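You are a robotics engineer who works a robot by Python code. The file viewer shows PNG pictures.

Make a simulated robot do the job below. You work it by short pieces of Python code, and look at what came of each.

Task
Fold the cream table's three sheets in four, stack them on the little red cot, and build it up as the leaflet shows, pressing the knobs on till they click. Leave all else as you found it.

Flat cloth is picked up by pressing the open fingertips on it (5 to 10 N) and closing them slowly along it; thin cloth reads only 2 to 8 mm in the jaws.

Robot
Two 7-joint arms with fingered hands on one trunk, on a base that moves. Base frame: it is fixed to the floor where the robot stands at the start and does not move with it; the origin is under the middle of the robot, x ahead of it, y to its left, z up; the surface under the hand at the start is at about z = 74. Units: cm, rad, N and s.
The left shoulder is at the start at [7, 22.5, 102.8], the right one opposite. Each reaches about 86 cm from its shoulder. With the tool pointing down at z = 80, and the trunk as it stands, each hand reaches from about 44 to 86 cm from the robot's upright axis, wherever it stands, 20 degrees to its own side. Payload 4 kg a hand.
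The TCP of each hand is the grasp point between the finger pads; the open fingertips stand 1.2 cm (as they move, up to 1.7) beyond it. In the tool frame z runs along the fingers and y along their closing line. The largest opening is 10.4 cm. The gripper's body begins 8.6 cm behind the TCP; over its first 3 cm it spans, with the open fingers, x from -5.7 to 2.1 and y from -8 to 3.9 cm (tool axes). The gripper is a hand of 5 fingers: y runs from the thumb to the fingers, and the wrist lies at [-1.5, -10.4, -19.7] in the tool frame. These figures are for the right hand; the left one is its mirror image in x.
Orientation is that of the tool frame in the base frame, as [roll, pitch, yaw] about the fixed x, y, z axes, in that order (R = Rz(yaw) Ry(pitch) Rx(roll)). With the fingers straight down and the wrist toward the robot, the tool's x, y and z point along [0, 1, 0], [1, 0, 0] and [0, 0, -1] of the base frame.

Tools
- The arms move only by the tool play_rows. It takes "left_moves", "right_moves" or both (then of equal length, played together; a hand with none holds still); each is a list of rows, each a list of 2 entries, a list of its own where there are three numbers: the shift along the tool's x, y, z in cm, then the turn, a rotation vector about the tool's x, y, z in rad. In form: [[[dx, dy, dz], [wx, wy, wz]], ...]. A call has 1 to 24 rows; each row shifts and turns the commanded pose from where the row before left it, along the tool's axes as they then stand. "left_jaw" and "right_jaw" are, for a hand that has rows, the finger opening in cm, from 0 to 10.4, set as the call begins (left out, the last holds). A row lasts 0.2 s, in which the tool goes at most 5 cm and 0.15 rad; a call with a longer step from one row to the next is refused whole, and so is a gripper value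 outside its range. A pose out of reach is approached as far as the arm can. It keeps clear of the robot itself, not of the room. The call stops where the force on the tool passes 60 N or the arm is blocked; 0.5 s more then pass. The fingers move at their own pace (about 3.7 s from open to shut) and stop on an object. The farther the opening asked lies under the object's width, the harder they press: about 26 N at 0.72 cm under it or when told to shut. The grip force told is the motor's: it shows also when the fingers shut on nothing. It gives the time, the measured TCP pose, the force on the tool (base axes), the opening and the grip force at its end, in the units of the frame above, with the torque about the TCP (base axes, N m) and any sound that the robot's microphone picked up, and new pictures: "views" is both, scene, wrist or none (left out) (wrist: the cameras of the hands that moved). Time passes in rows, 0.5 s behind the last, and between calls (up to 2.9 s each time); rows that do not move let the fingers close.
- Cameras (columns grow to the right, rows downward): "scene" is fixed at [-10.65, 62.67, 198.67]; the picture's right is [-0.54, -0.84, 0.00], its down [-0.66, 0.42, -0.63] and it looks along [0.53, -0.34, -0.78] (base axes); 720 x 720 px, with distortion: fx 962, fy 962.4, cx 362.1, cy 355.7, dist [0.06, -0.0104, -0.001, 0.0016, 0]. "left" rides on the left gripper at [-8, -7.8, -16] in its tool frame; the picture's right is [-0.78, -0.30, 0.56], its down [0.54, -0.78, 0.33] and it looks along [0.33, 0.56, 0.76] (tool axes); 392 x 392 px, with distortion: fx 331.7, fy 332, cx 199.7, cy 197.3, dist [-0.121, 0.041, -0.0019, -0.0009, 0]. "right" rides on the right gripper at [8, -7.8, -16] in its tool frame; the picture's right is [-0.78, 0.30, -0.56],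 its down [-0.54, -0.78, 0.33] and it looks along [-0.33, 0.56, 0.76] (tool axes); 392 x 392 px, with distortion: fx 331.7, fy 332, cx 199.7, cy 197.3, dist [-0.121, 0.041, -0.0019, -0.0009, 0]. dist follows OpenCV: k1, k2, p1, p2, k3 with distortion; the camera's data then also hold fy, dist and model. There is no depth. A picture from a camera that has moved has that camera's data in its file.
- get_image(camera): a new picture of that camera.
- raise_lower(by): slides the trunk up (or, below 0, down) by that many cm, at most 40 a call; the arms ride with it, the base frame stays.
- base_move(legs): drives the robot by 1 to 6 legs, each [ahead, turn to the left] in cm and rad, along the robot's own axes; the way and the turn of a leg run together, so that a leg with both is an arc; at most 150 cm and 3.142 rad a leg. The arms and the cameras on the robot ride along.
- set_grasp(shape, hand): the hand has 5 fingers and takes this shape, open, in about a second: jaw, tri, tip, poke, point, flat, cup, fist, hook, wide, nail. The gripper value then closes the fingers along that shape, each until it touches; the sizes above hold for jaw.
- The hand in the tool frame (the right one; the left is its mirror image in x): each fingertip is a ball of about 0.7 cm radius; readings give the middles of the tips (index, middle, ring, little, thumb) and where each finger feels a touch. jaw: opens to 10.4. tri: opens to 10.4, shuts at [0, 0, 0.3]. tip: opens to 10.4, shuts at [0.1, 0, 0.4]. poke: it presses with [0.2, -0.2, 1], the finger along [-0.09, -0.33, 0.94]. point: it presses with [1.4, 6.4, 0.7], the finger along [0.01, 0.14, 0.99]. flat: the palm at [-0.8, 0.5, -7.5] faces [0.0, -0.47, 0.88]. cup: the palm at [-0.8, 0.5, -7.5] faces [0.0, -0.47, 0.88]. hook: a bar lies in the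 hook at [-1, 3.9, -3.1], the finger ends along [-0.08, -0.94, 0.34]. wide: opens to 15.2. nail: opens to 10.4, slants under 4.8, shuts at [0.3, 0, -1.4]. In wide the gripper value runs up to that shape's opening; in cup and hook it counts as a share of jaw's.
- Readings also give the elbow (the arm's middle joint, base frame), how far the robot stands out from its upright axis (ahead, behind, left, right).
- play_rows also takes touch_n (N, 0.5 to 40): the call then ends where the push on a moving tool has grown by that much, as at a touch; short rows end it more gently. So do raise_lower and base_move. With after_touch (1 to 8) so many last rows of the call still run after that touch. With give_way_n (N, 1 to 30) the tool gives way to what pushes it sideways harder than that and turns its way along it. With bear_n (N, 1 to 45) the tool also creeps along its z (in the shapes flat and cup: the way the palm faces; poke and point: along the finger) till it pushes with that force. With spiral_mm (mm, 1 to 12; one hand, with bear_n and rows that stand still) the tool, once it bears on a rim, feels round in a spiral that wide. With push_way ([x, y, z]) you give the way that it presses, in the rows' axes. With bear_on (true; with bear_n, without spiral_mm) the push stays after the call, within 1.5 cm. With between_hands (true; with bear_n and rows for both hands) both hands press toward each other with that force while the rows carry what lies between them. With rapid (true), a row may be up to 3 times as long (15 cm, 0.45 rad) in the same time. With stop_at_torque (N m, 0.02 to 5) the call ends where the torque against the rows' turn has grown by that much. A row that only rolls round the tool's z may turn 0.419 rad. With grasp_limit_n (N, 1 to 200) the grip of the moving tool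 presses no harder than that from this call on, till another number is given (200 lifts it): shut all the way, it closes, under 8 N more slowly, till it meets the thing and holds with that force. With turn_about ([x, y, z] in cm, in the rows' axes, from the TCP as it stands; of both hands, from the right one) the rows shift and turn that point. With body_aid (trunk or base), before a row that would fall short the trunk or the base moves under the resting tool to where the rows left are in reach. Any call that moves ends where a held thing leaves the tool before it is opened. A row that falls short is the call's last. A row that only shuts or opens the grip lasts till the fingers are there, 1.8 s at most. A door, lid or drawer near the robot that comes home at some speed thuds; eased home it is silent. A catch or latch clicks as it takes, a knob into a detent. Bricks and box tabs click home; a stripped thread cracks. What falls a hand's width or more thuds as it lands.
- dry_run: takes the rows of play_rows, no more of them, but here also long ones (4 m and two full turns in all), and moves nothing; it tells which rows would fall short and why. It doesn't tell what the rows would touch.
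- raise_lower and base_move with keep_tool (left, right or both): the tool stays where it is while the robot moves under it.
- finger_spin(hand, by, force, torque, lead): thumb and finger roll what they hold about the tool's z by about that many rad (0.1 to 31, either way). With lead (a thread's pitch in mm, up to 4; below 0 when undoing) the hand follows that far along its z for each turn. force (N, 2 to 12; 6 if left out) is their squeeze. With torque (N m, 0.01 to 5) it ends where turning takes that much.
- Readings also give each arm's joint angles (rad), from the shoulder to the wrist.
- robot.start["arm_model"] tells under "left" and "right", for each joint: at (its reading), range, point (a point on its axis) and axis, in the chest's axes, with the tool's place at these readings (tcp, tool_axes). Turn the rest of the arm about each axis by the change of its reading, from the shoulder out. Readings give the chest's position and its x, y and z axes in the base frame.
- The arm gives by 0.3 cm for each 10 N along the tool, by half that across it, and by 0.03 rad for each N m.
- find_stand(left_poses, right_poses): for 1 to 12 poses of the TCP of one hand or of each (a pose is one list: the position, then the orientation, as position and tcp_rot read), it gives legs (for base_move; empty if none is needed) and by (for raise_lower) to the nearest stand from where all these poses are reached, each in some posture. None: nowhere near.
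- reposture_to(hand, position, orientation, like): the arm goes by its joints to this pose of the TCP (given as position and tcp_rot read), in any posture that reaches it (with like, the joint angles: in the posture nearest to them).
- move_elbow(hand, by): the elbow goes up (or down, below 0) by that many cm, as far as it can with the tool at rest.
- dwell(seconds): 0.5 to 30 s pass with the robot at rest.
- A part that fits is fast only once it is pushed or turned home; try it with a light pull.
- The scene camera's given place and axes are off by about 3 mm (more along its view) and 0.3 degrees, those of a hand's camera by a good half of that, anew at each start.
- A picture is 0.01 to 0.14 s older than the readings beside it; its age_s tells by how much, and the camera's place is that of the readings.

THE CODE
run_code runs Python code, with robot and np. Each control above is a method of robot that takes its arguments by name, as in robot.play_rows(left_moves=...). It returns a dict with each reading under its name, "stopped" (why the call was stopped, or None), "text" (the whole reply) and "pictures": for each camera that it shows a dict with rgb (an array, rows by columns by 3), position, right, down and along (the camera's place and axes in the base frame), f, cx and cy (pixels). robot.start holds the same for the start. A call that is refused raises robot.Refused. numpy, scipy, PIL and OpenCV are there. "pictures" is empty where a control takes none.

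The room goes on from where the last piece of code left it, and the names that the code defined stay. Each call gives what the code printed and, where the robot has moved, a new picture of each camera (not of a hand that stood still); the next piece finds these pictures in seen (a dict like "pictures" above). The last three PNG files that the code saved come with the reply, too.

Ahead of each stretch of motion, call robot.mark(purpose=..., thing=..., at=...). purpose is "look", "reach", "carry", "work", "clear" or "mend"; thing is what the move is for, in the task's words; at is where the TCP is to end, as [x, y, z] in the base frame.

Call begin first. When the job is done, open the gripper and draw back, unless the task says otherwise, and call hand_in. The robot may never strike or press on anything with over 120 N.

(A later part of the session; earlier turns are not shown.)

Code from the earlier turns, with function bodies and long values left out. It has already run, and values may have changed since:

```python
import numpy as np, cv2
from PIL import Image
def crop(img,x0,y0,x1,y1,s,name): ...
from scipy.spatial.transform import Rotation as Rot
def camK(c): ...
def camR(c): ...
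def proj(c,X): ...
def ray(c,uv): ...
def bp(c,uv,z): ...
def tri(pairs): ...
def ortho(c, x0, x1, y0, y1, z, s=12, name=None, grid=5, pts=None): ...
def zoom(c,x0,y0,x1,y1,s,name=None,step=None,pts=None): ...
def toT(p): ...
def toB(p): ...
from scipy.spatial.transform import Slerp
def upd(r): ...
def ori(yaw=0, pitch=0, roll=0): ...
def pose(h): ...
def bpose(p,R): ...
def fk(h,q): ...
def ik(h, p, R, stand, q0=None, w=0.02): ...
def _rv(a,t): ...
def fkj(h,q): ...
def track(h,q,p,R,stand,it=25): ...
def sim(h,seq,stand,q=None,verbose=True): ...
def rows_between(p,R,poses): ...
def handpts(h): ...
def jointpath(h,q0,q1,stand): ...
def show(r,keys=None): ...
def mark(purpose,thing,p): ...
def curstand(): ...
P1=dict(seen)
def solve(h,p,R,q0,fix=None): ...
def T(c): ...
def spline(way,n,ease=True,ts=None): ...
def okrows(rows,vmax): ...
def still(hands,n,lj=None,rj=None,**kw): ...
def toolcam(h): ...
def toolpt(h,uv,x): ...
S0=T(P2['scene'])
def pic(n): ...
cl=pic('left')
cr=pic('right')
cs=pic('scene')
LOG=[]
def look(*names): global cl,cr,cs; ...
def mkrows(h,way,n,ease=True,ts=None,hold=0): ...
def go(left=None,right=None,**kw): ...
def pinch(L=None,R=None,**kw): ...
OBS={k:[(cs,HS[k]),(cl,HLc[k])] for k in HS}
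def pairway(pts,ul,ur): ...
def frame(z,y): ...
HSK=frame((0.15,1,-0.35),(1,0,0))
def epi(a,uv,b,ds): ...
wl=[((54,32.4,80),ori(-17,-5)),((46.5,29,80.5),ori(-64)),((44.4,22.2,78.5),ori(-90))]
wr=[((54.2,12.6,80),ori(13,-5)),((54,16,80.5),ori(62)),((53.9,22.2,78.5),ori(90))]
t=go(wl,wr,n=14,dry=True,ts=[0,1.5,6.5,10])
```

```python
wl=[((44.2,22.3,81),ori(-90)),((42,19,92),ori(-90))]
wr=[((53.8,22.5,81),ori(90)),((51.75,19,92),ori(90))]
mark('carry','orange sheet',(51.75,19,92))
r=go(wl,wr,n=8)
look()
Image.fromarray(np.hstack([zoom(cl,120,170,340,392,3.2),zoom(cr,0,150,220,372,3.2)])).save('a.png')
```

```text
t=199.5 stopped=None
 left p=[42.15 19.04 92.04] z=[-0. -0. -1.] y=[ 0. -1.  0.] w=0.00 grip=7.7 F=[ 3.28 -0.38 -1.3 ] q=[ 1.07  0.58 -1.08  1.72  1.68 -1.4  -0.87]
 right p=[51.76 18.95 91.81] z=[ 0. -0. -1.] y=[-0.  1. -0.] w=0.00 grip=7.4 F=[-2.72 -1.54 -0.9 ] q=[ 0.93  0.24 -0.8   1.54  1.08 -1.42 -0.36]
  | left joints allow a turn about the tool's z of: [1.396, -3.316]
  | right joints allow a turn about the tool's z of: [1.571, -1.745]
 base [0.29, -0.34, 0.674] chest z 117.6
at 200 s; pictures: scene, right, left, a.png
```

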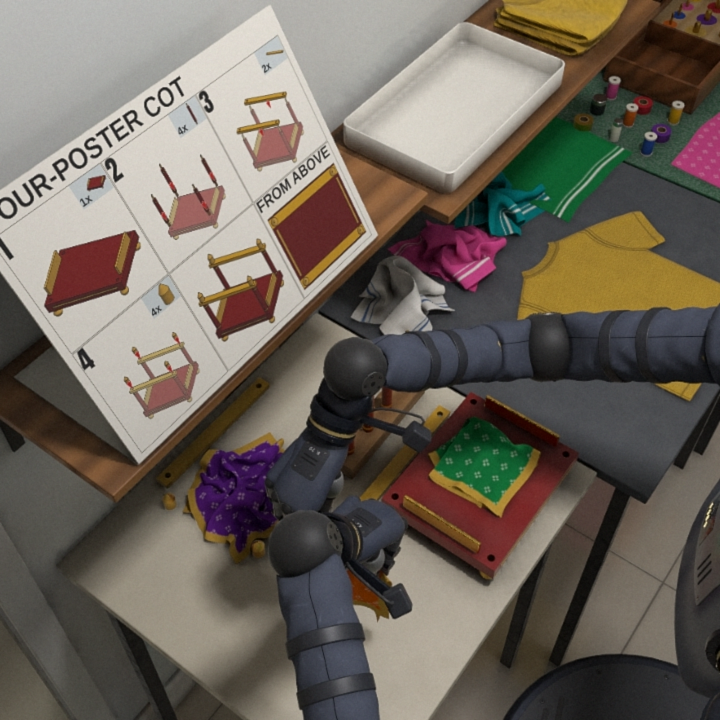

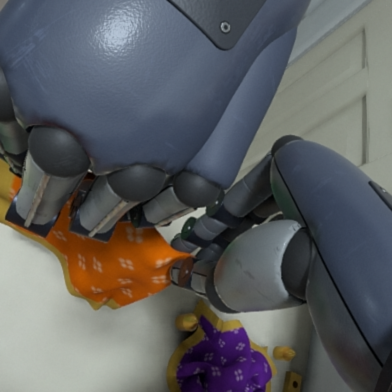

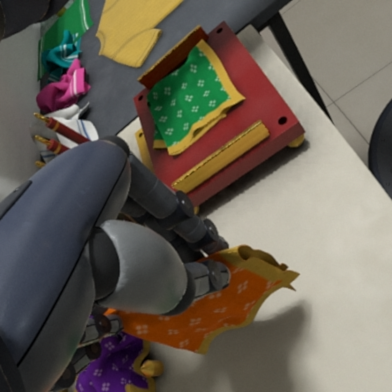

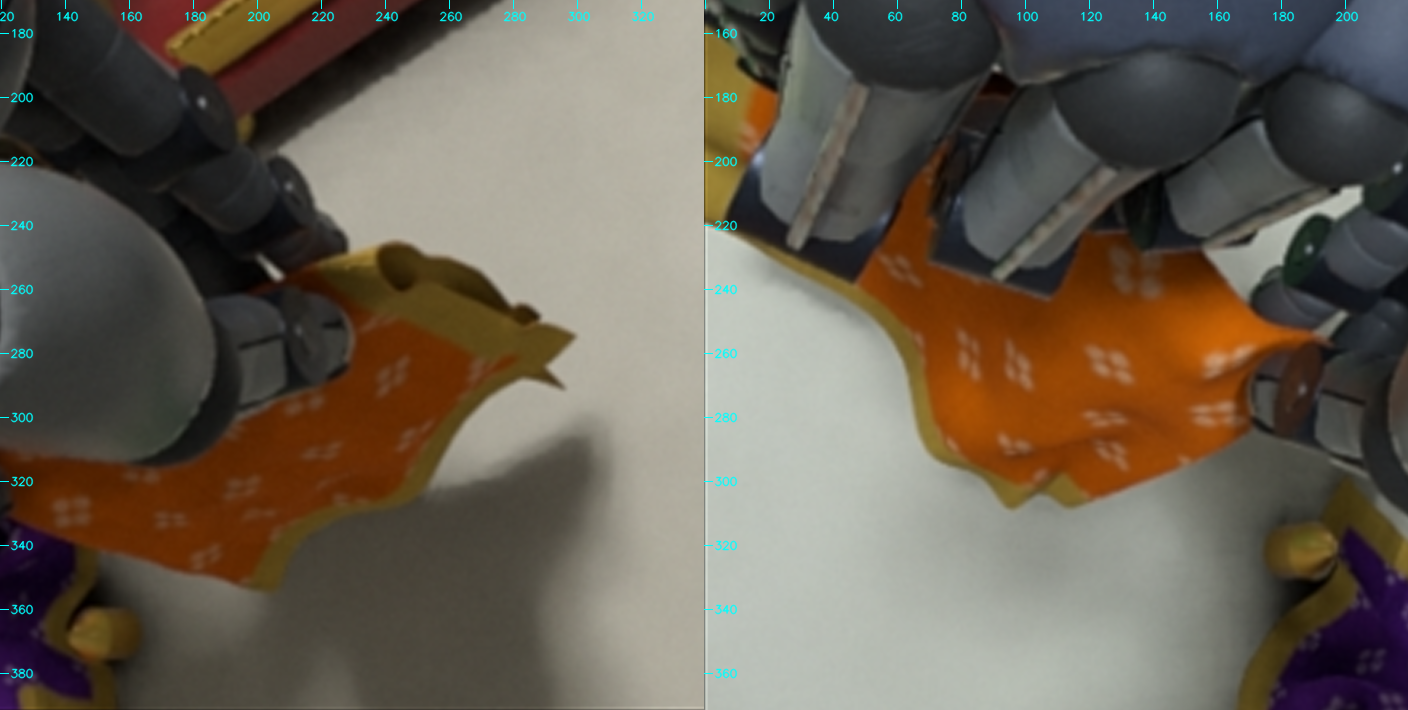

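```python
pts=[(9,97.3,0),(-8,97,0),(-15.2,95,0),(-14.4,92.6,0),(-10,89.6,0),(-3.1,82.3,-10)]
wl,wr=pairway(pts,39.2,48.9)
wl[0]=((40.5,9,97.3),wl[0][1]);wr[0]=((50.2,9,97.3),wr[0][1])
ts=[0,3,7,9.5,11,13.5,18]
t=go(wl,wr,n=24,dry=True,ts=ts,vmax=4.9)
if 'every row' in t:
    mark('carry','orange sheet',(48.9,-3.1,82.3))
    r=go(wl,wr,n=24,ts=ts,vmax=4.9)
    look()
    ortho(cs,28,58,-24,10,80.5,28,'c.png');zoom(cl,100,60,392,392,3,'a.png')
```

```text
dry n=24: every row is in reach
t=205.9 stopped=None
 left p=[39.26 -3.03 82.12] z=[-0.   -0.17 -0.99] y=[ 0.01 -0.99  0.17] w=0.00 grip=7.9 F=[ 2.34 -0.88  1.6 ] q=[ 1.07  0.23 -1.54  1.64  1.54 -0.81 -0.65]
 right p=[48.78 -3.12 82.34] z=[-0.   -0.17 -0.99] y=[ 0.01  0.99 -0.17] w=0.00 grip=8.1 F=[-2.84  0.11 -0.9 ] q=[ 0.5   0.71 -0.6   1.9   1.13 -1.45 -0.53]
  | left joints allow a turn about the tool's z of: [1.396, -2.269]
  | right joints allow a turn about the tool's z of: [1.571, -2.967]
 base [0.29, -0.33, 0.674] chest z 117.8
at 206 s; pictures: scene, right, left, c.png, a.png
```

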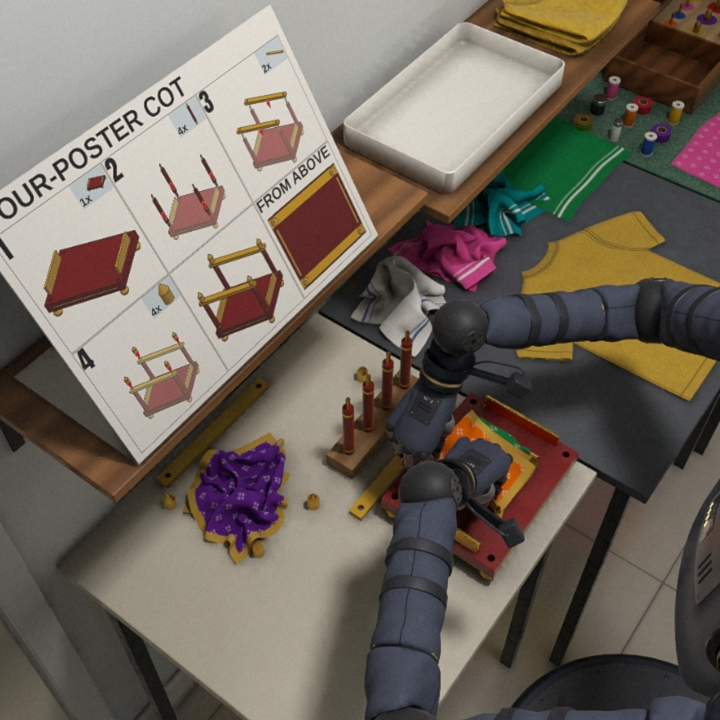

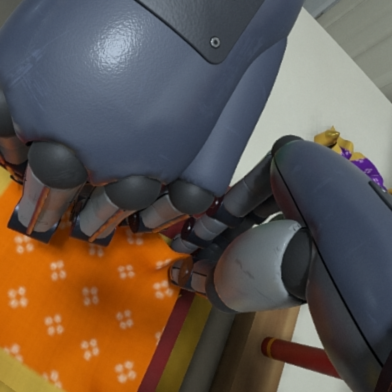

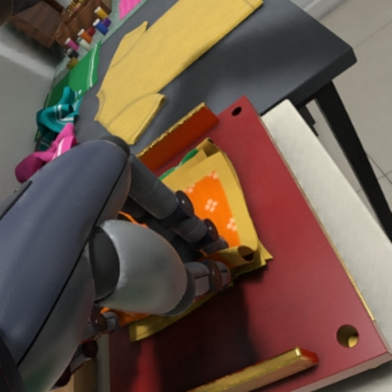

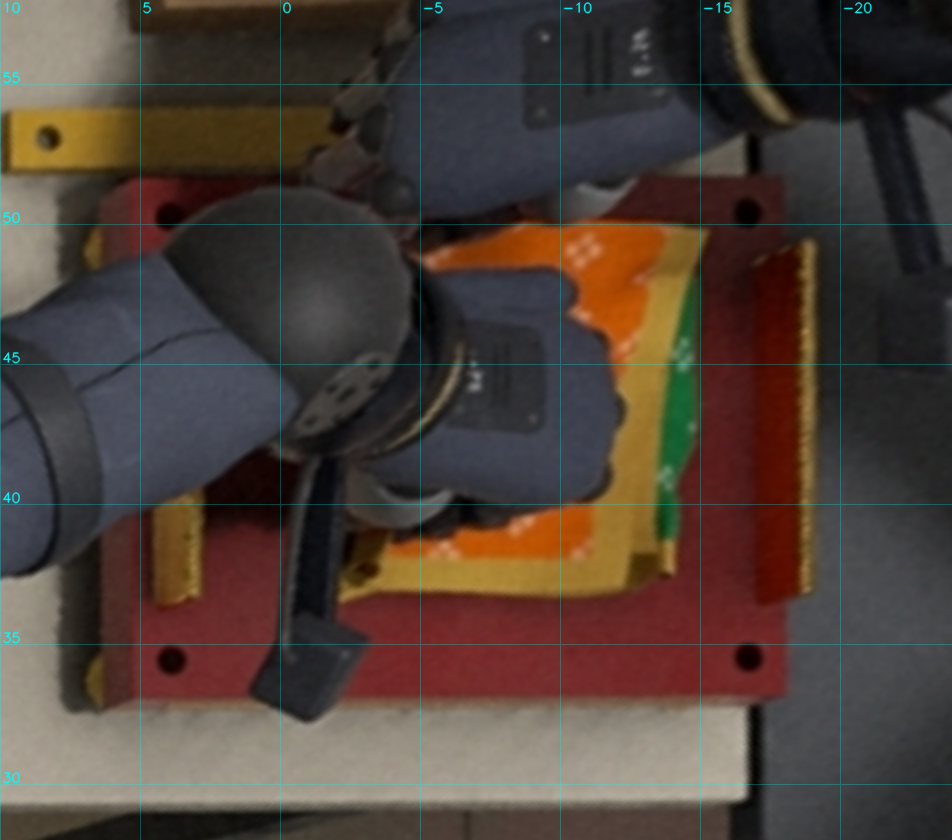

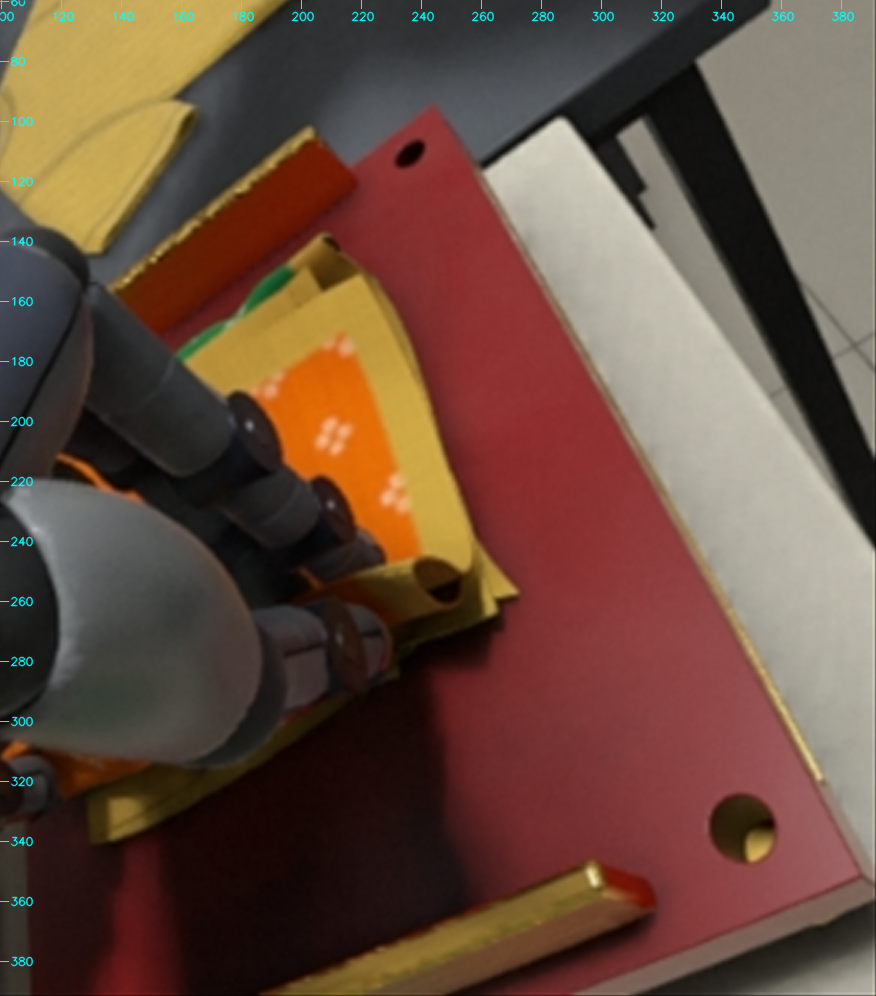

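```python
OBS['NL'].append((cl,(346.3,335.3)));OBS['NR'].append((cl,(235.7,110.3)))
mark('clear','orange sheet',(48.9,-2.4,82.7))
r=go([((39.2,-2.4,82.6),ori(-90,10))],[((48.9,-2.4,82.7),ori(90,-10))],n=3,lj=2.8,rj=2.8,quiet=True)
wl=[((39.2,-1.8,87.5),ori(-87,6)),((43,15,90),ori(-50,4)),((55,29,85),ori(-15,5))]
wr=[((48.9,-2,87.5),ori(87,-6)),((50,1,90),ori(52,2)),((55,8,86),ori(10,5))]
ts=[0,1.3,5.5,10]
t=go(wl,wr,n=18,dry=True,ts=ts)
if 'every row' in t:
    mark('reach','purple sheet',(55,29,85))
    r=go(wl,wr,n=18,ts=ts)
    look()
    ortho(cs,28,58,-24,10,80.5,28,'c.png');Image.fromarray(np.hstack([zoom(cl,170,0,392,222,3.6),zoom(cr,40,20,262,242,3.6)])).save('a.png');ortho(cs,56,86,-4,30,74.3,32,'b.png',grid=2)
```

```text
dry n=18: every row is in reach
t=211.2 stopped=None
 left p=[54.89 29.09 84.96] z=[ 0.08 -0.02 -1.  ] y=[ 0.96 -0.26  0.09] w=2.85 grip=0.1 F=[-0.36 -0.4   0.3 ] q=[ 1.15  0.69 -1.4   1.62  0.93 -0.81  0.48]
 right p=[54.94  8.07 85.99] z=[ 0.09  0.01 -1.  ] y=[0.98 0.17 0.09] w=2.81 grip=0.0 F=[-1.14 -3.31  0.7 ] q=[ 0.52  0.26 -0.7   1.92 -0.01 -1.65  0.84]
  | left joints allow a turn about the tool's z of: [1.92, -2.967]
  | right joints allow a turn about the tool's z of: [0.873, -4.014]
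 base [0.29, -0.33, 0.674] chest z 117.6
at 211 s; pictures: scene, right, left, c.png, a.png, b.png
```

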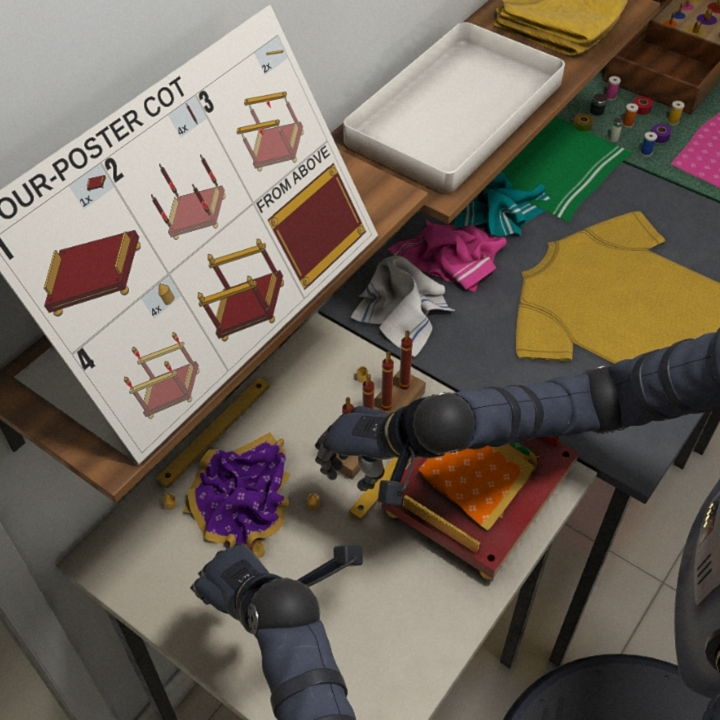

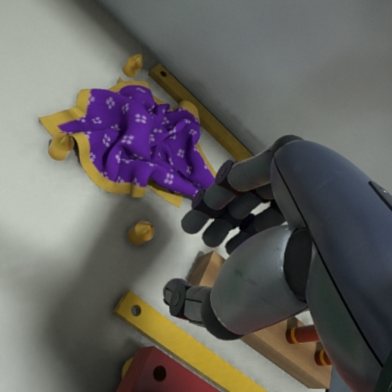

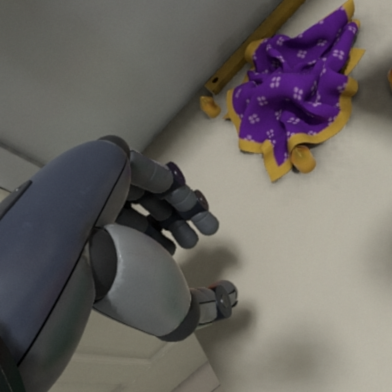

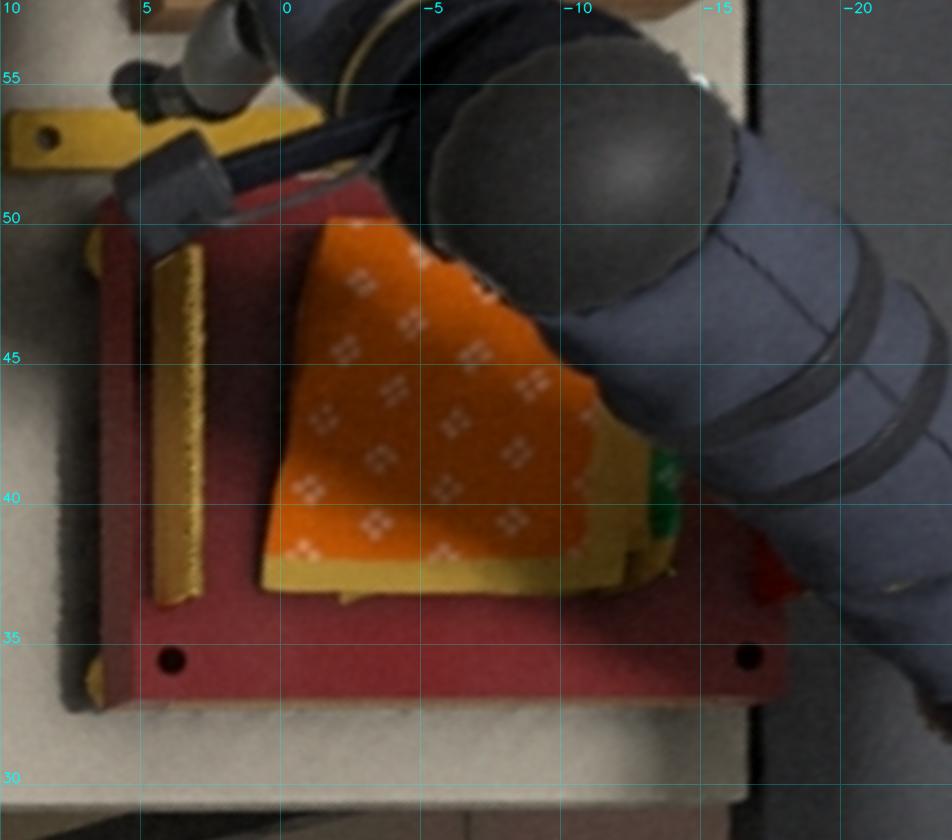

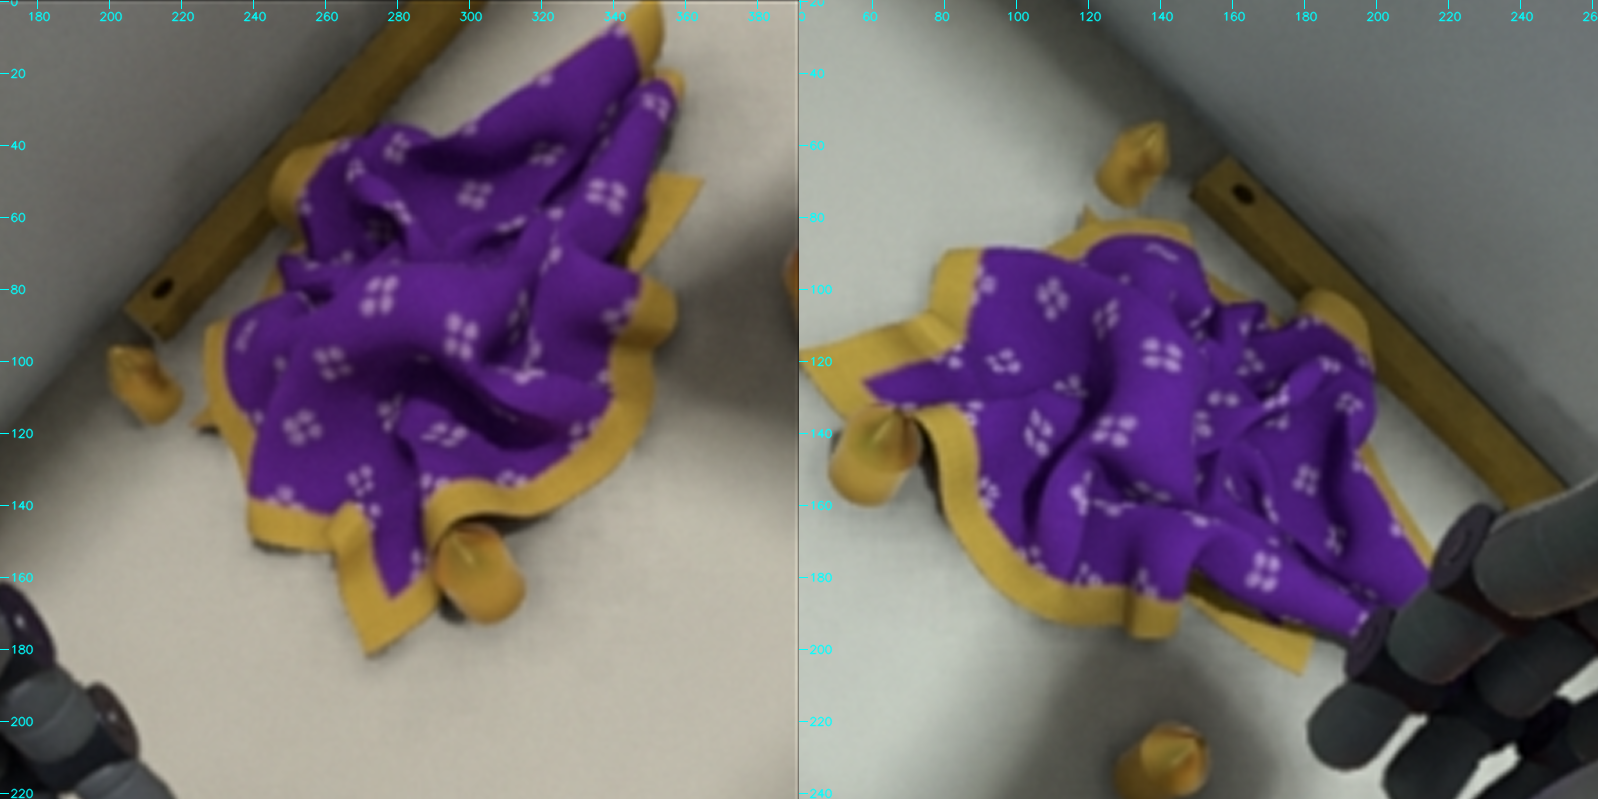

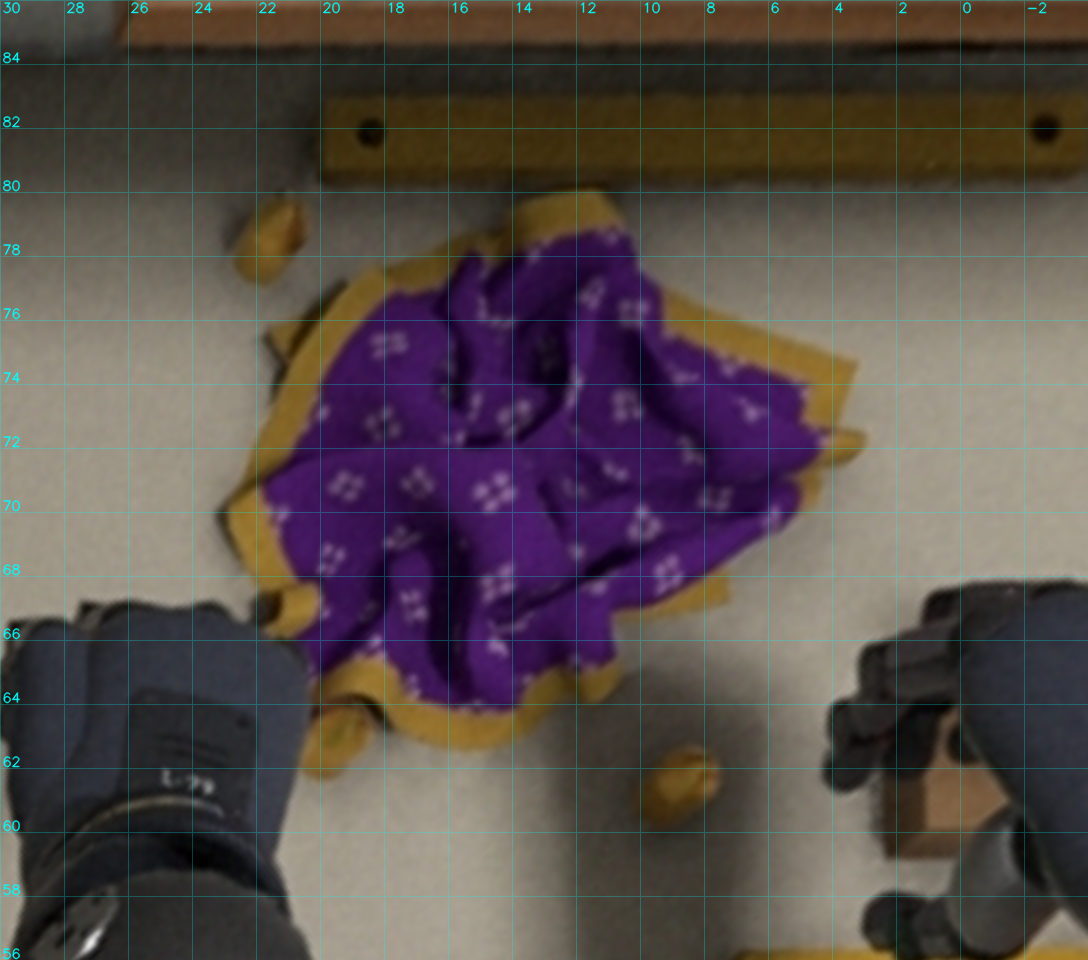

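```python
Image.fromarray(np.hstack([ortho(cl,58,72,15,28,74.25,56,grid=1),ortho(cr,58,72,15,28,74.25,56,grid=1)])).save('a.png')
c144=[c for c in LOG if c['name']=='left' and abs(c['t']-144.3)<.2][0]
Image.fromarray(np.hstack([zoom(T(P1['right']),110,0,260,150,4.5),zoom(S0,80,400,230,550,4.5)])).save('b.png')
zoom(c144,100,0,392,220,3.5,'c.png')
```

```text
at 211 s; pictures: a.png, b.png, c.png
```

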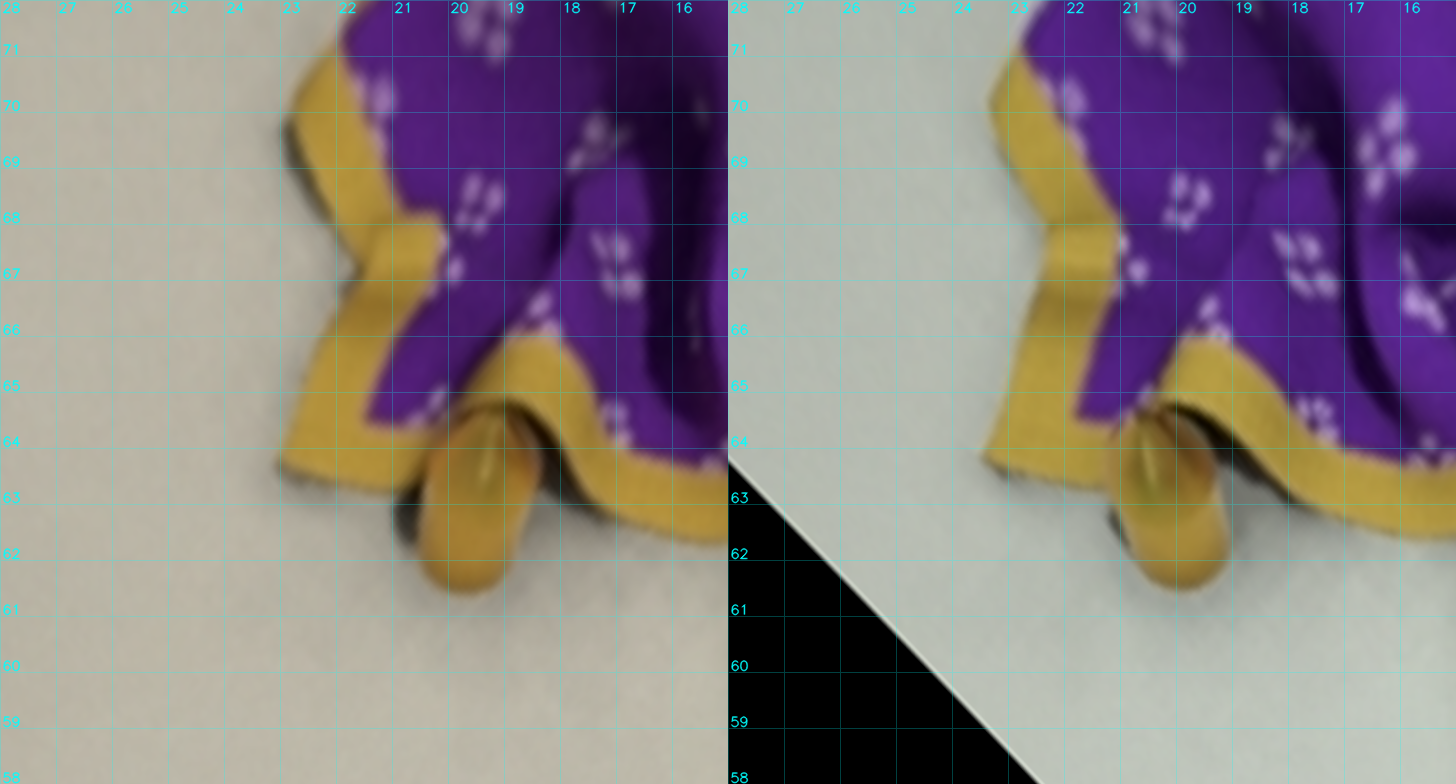

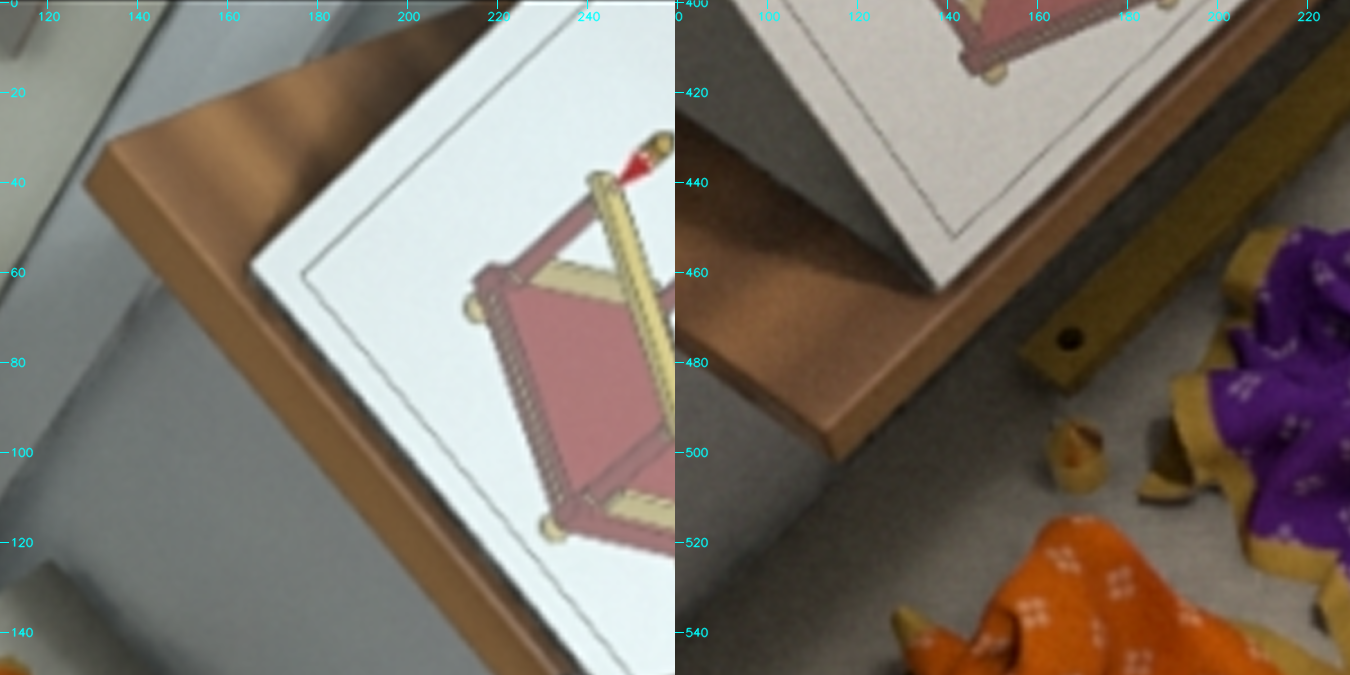

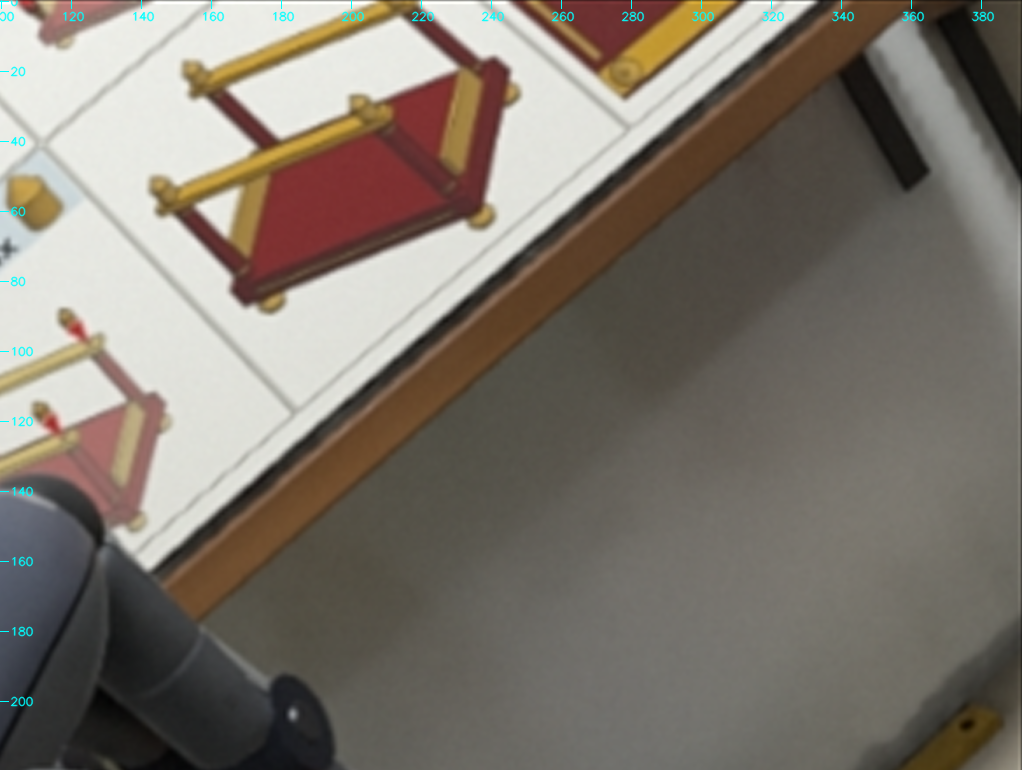

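```python
r1=T(P1['right'])
print(tri([(cs,(114,495.5)),(r1,(133.5,31))]),tri([(cs,(115.7,502)),(r1,(127.5,40))]))
d=ray(c144,[(230,116),(330,28)]);print([c144['position']+x*(62.6-c144['position'][0])/x[0] for x in d])
```

```text
(array([ 62.59,  37.29, 113.11]), [0.04, 0.04]) (array([ 62.64,  37.35, 111.75]), [0.09, 0.09])
[array([ 62.6 ,  14.9 , 111.36]), array([ 62.6 ,   0.1 , 111.53])]
at 211 s; pictures: none, as the robot has not moved
```

```python
wl=[((63.5,24,80.5),ori(-15,2)),((66.8,21.5,78.3),ori(-15))]
wr=[((50,6,89),ori(20,10)),((45,3,92),Slerp([0,1],Rot.from_matrix([ori(10,5),HSK]))(0.5).as_matrix())]
t=go(wl,wr,n=7,dry=True)
mark('reach','purple sheet',(66.8,21.5,78.3))
r=go(wl,wr,n=7,lj=3.4,rj=3.6)
look()
ortho(cl,58,74,14,30,74.3,50,'a.png',grid=1)
```

```text
dry n=8: every row is in reach
t=213.2 stopped=None
 left p=[66.83 21.55 78.35] z=[-0. -0. -1.] y=[ 0.97 -0.25 -0.  ] w=3.37 grip=0.1 F=[-0.6   0.12  0.7 ] q=[ 1.17  0.12 -1.4   0.79  1.11 -0.73  0.15]
 right p=[45.11  2.98 92.04] z=[ 0.08  0.58 -0.81] y=[0.99 0.01 0.11] w=3.55 grip=0.0 F=[-0.01 -2.56  1.3 ] q=[ 0.01  0.41 -0.33  2.48  0.19 -1.37  1.1 ]
  | left joints allow a turn about the tool's z of: [0.349, -1.222]
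  | right joints allow a turn about the tool's z of: [0.698, -1.047]
 base [0.29, -0.33, 0.674] chest z 117.6
at 213 s; pictures: scene, right, left, a.png
```

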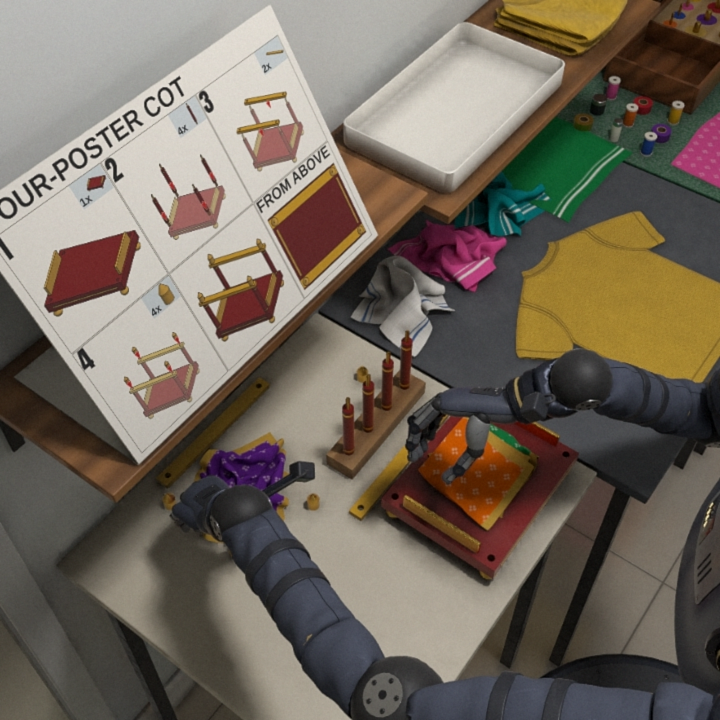

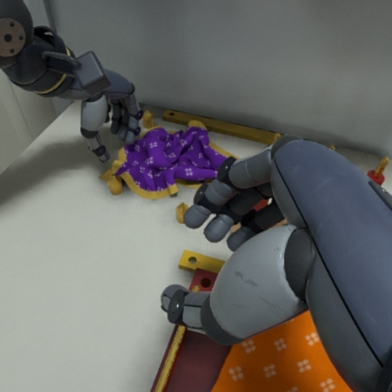

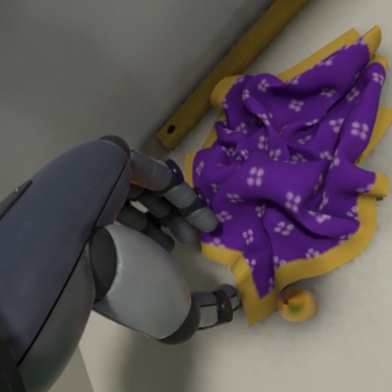

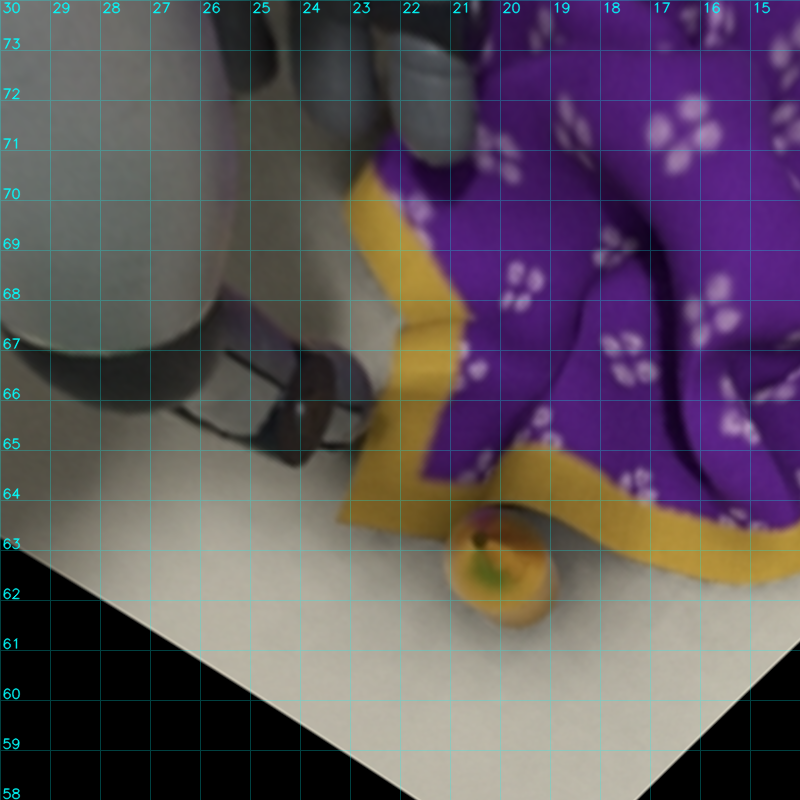

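```python
r=go([((66.9,21.4,76.0),ori(-15))],None,n=3,quiet=True)
mark('work','purple sheet',(66.9,21.4,75.4))
r=pinch(True,False)
look('left');zoom(cl,110,150,350,370,3.5,'a.png')
wl=[((67.8,20.3,81),ori(-15,5)),((69.5,16.5,91),ori(-15,30)),((68,15,100),ori(-15,55)),((61,15.5,102.5),ori(-15,50)),((53,19,107.5),ori(-18,40)),((46,25,109),ori(-21,35))]
t=go(wl,None,n=22,dry=True)
```

```text
pressed [('left', array([66.91, 21.33, 75.31]), 3.0, None)] None
t=219.3 stopped=None
 left p=[66.92 21.36 75.36] z=[ 0.  0. -1.] y=[ 0.97 -0.25  0.  ] w=0.00 grip=7.9 F=[-0.88 -0.63  5.5 ] q=[ 1.12  0.06 -1.39  0.68  1.11 -0.67  0.09]
 right p=[45.04  2.99 92.05] z=[ 0.08  0.58 -0.81] y=[0.99 0.01 0.11] w=3.55 grip=0.0 F=[-0.53 -3.11  1.8 ] q=[ 0.01  0.41 -0.34  2.48  0.18 -1.38  1.1 ]
  | left_mean force: [-0.33, -1.05, 5.84]
  | left_touch: [-, -, -, -, [0.07, -1.14, 1.04]]
  | right_mean force: [0.52, -3.11, 1.71]
  | left joints allow a turn about the tool's z of: [0.0, -1.047]
 base [0.29, -0.33, 0.674] chest z 117.6
left tips [[-0.7, 0.23, 0.33], [1.02, -0.21, 0.34], [2.68, -0.08, -0.02], [4.24, 0.26, -1.19], [-0.05, -0.76, 0.35]]
dry n=23: every row is in reach
at 219 s; pictures: scene, left, a.png
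```

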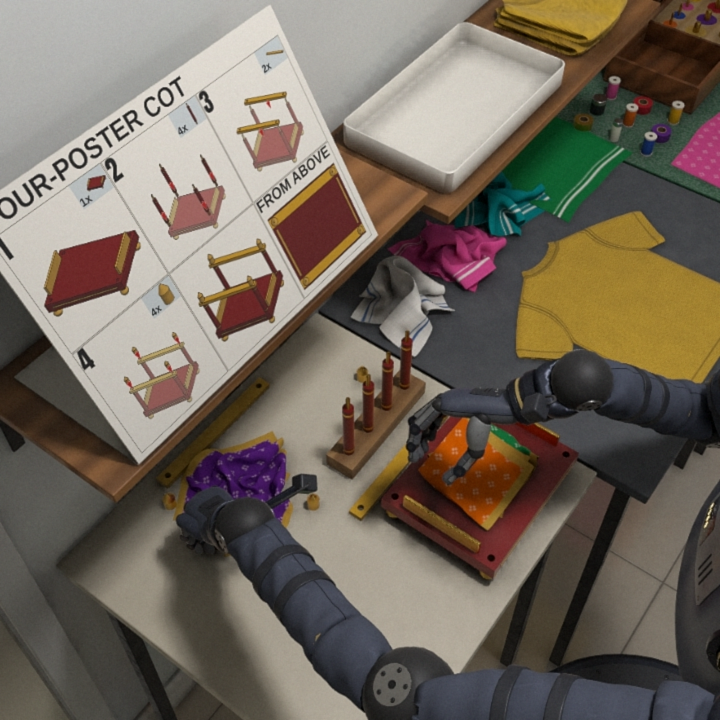

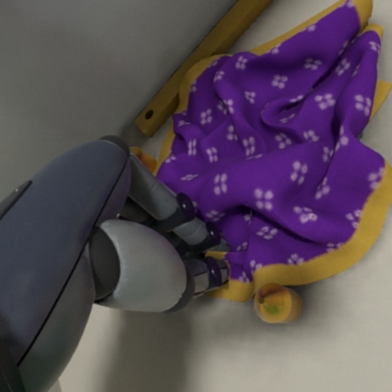

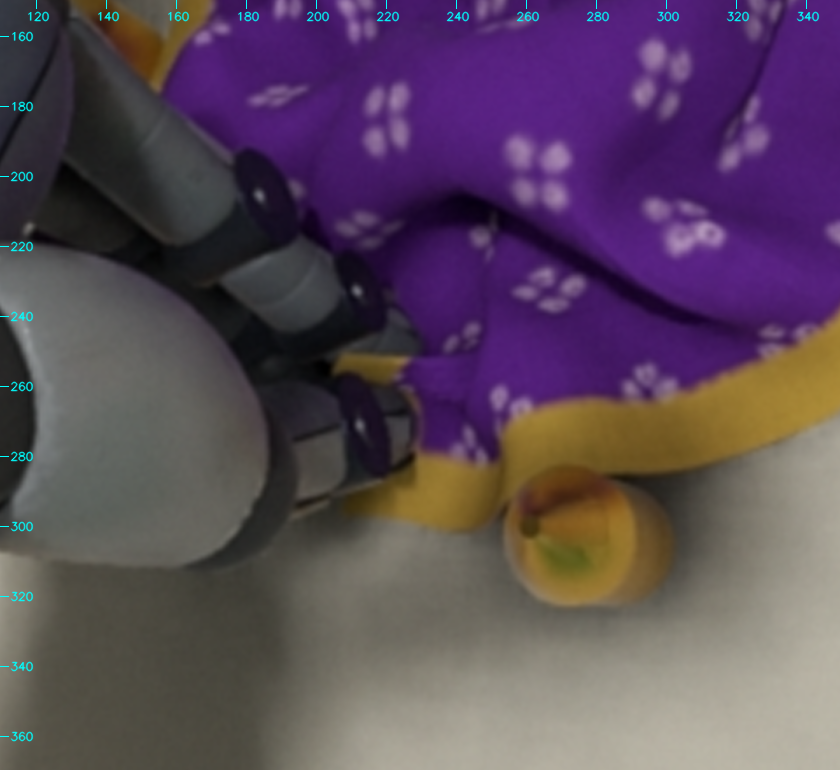

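```python
mark('carry','purple sheet',(68,15,100))
r=go(wl[:3],None,n=13)
look()
zoom(cs,130,390,370,600,4.5,'b.png');zoom(cr,40,0,260,240,4,'a.png')
```

```text
t=222.3 stopped=None
 left p=[ 67.87  15.07 100.18] z=[ 0.79 -0.22 -0.57] y=[ 0.55 -0.15  0.82] w=0.00 grip=7.5 F=[-0.83 -0.22 -1.8 ] q=[ 0.78  0.24 -0.87  1.51 -0.12 -0.38  0.82]
 right p=[45.08  3.   92.04] z=[ 0.08  0.58 -0.81] y=[0.99 0.01 0.11] w=3.55 grip=0.1 F=[-1.18 -2.55  1.6 ] q=[ 0.01  0.41 -0.34  2.48  0.18 -1.37  1.1 ]
  | left joints allow a turn about the tool's z of: [5.411, -0.698]
 base [0.29, -0.33, 0.674] chest z 117.7
at 223 s; pictures: scene, left, b.png, a.png
```

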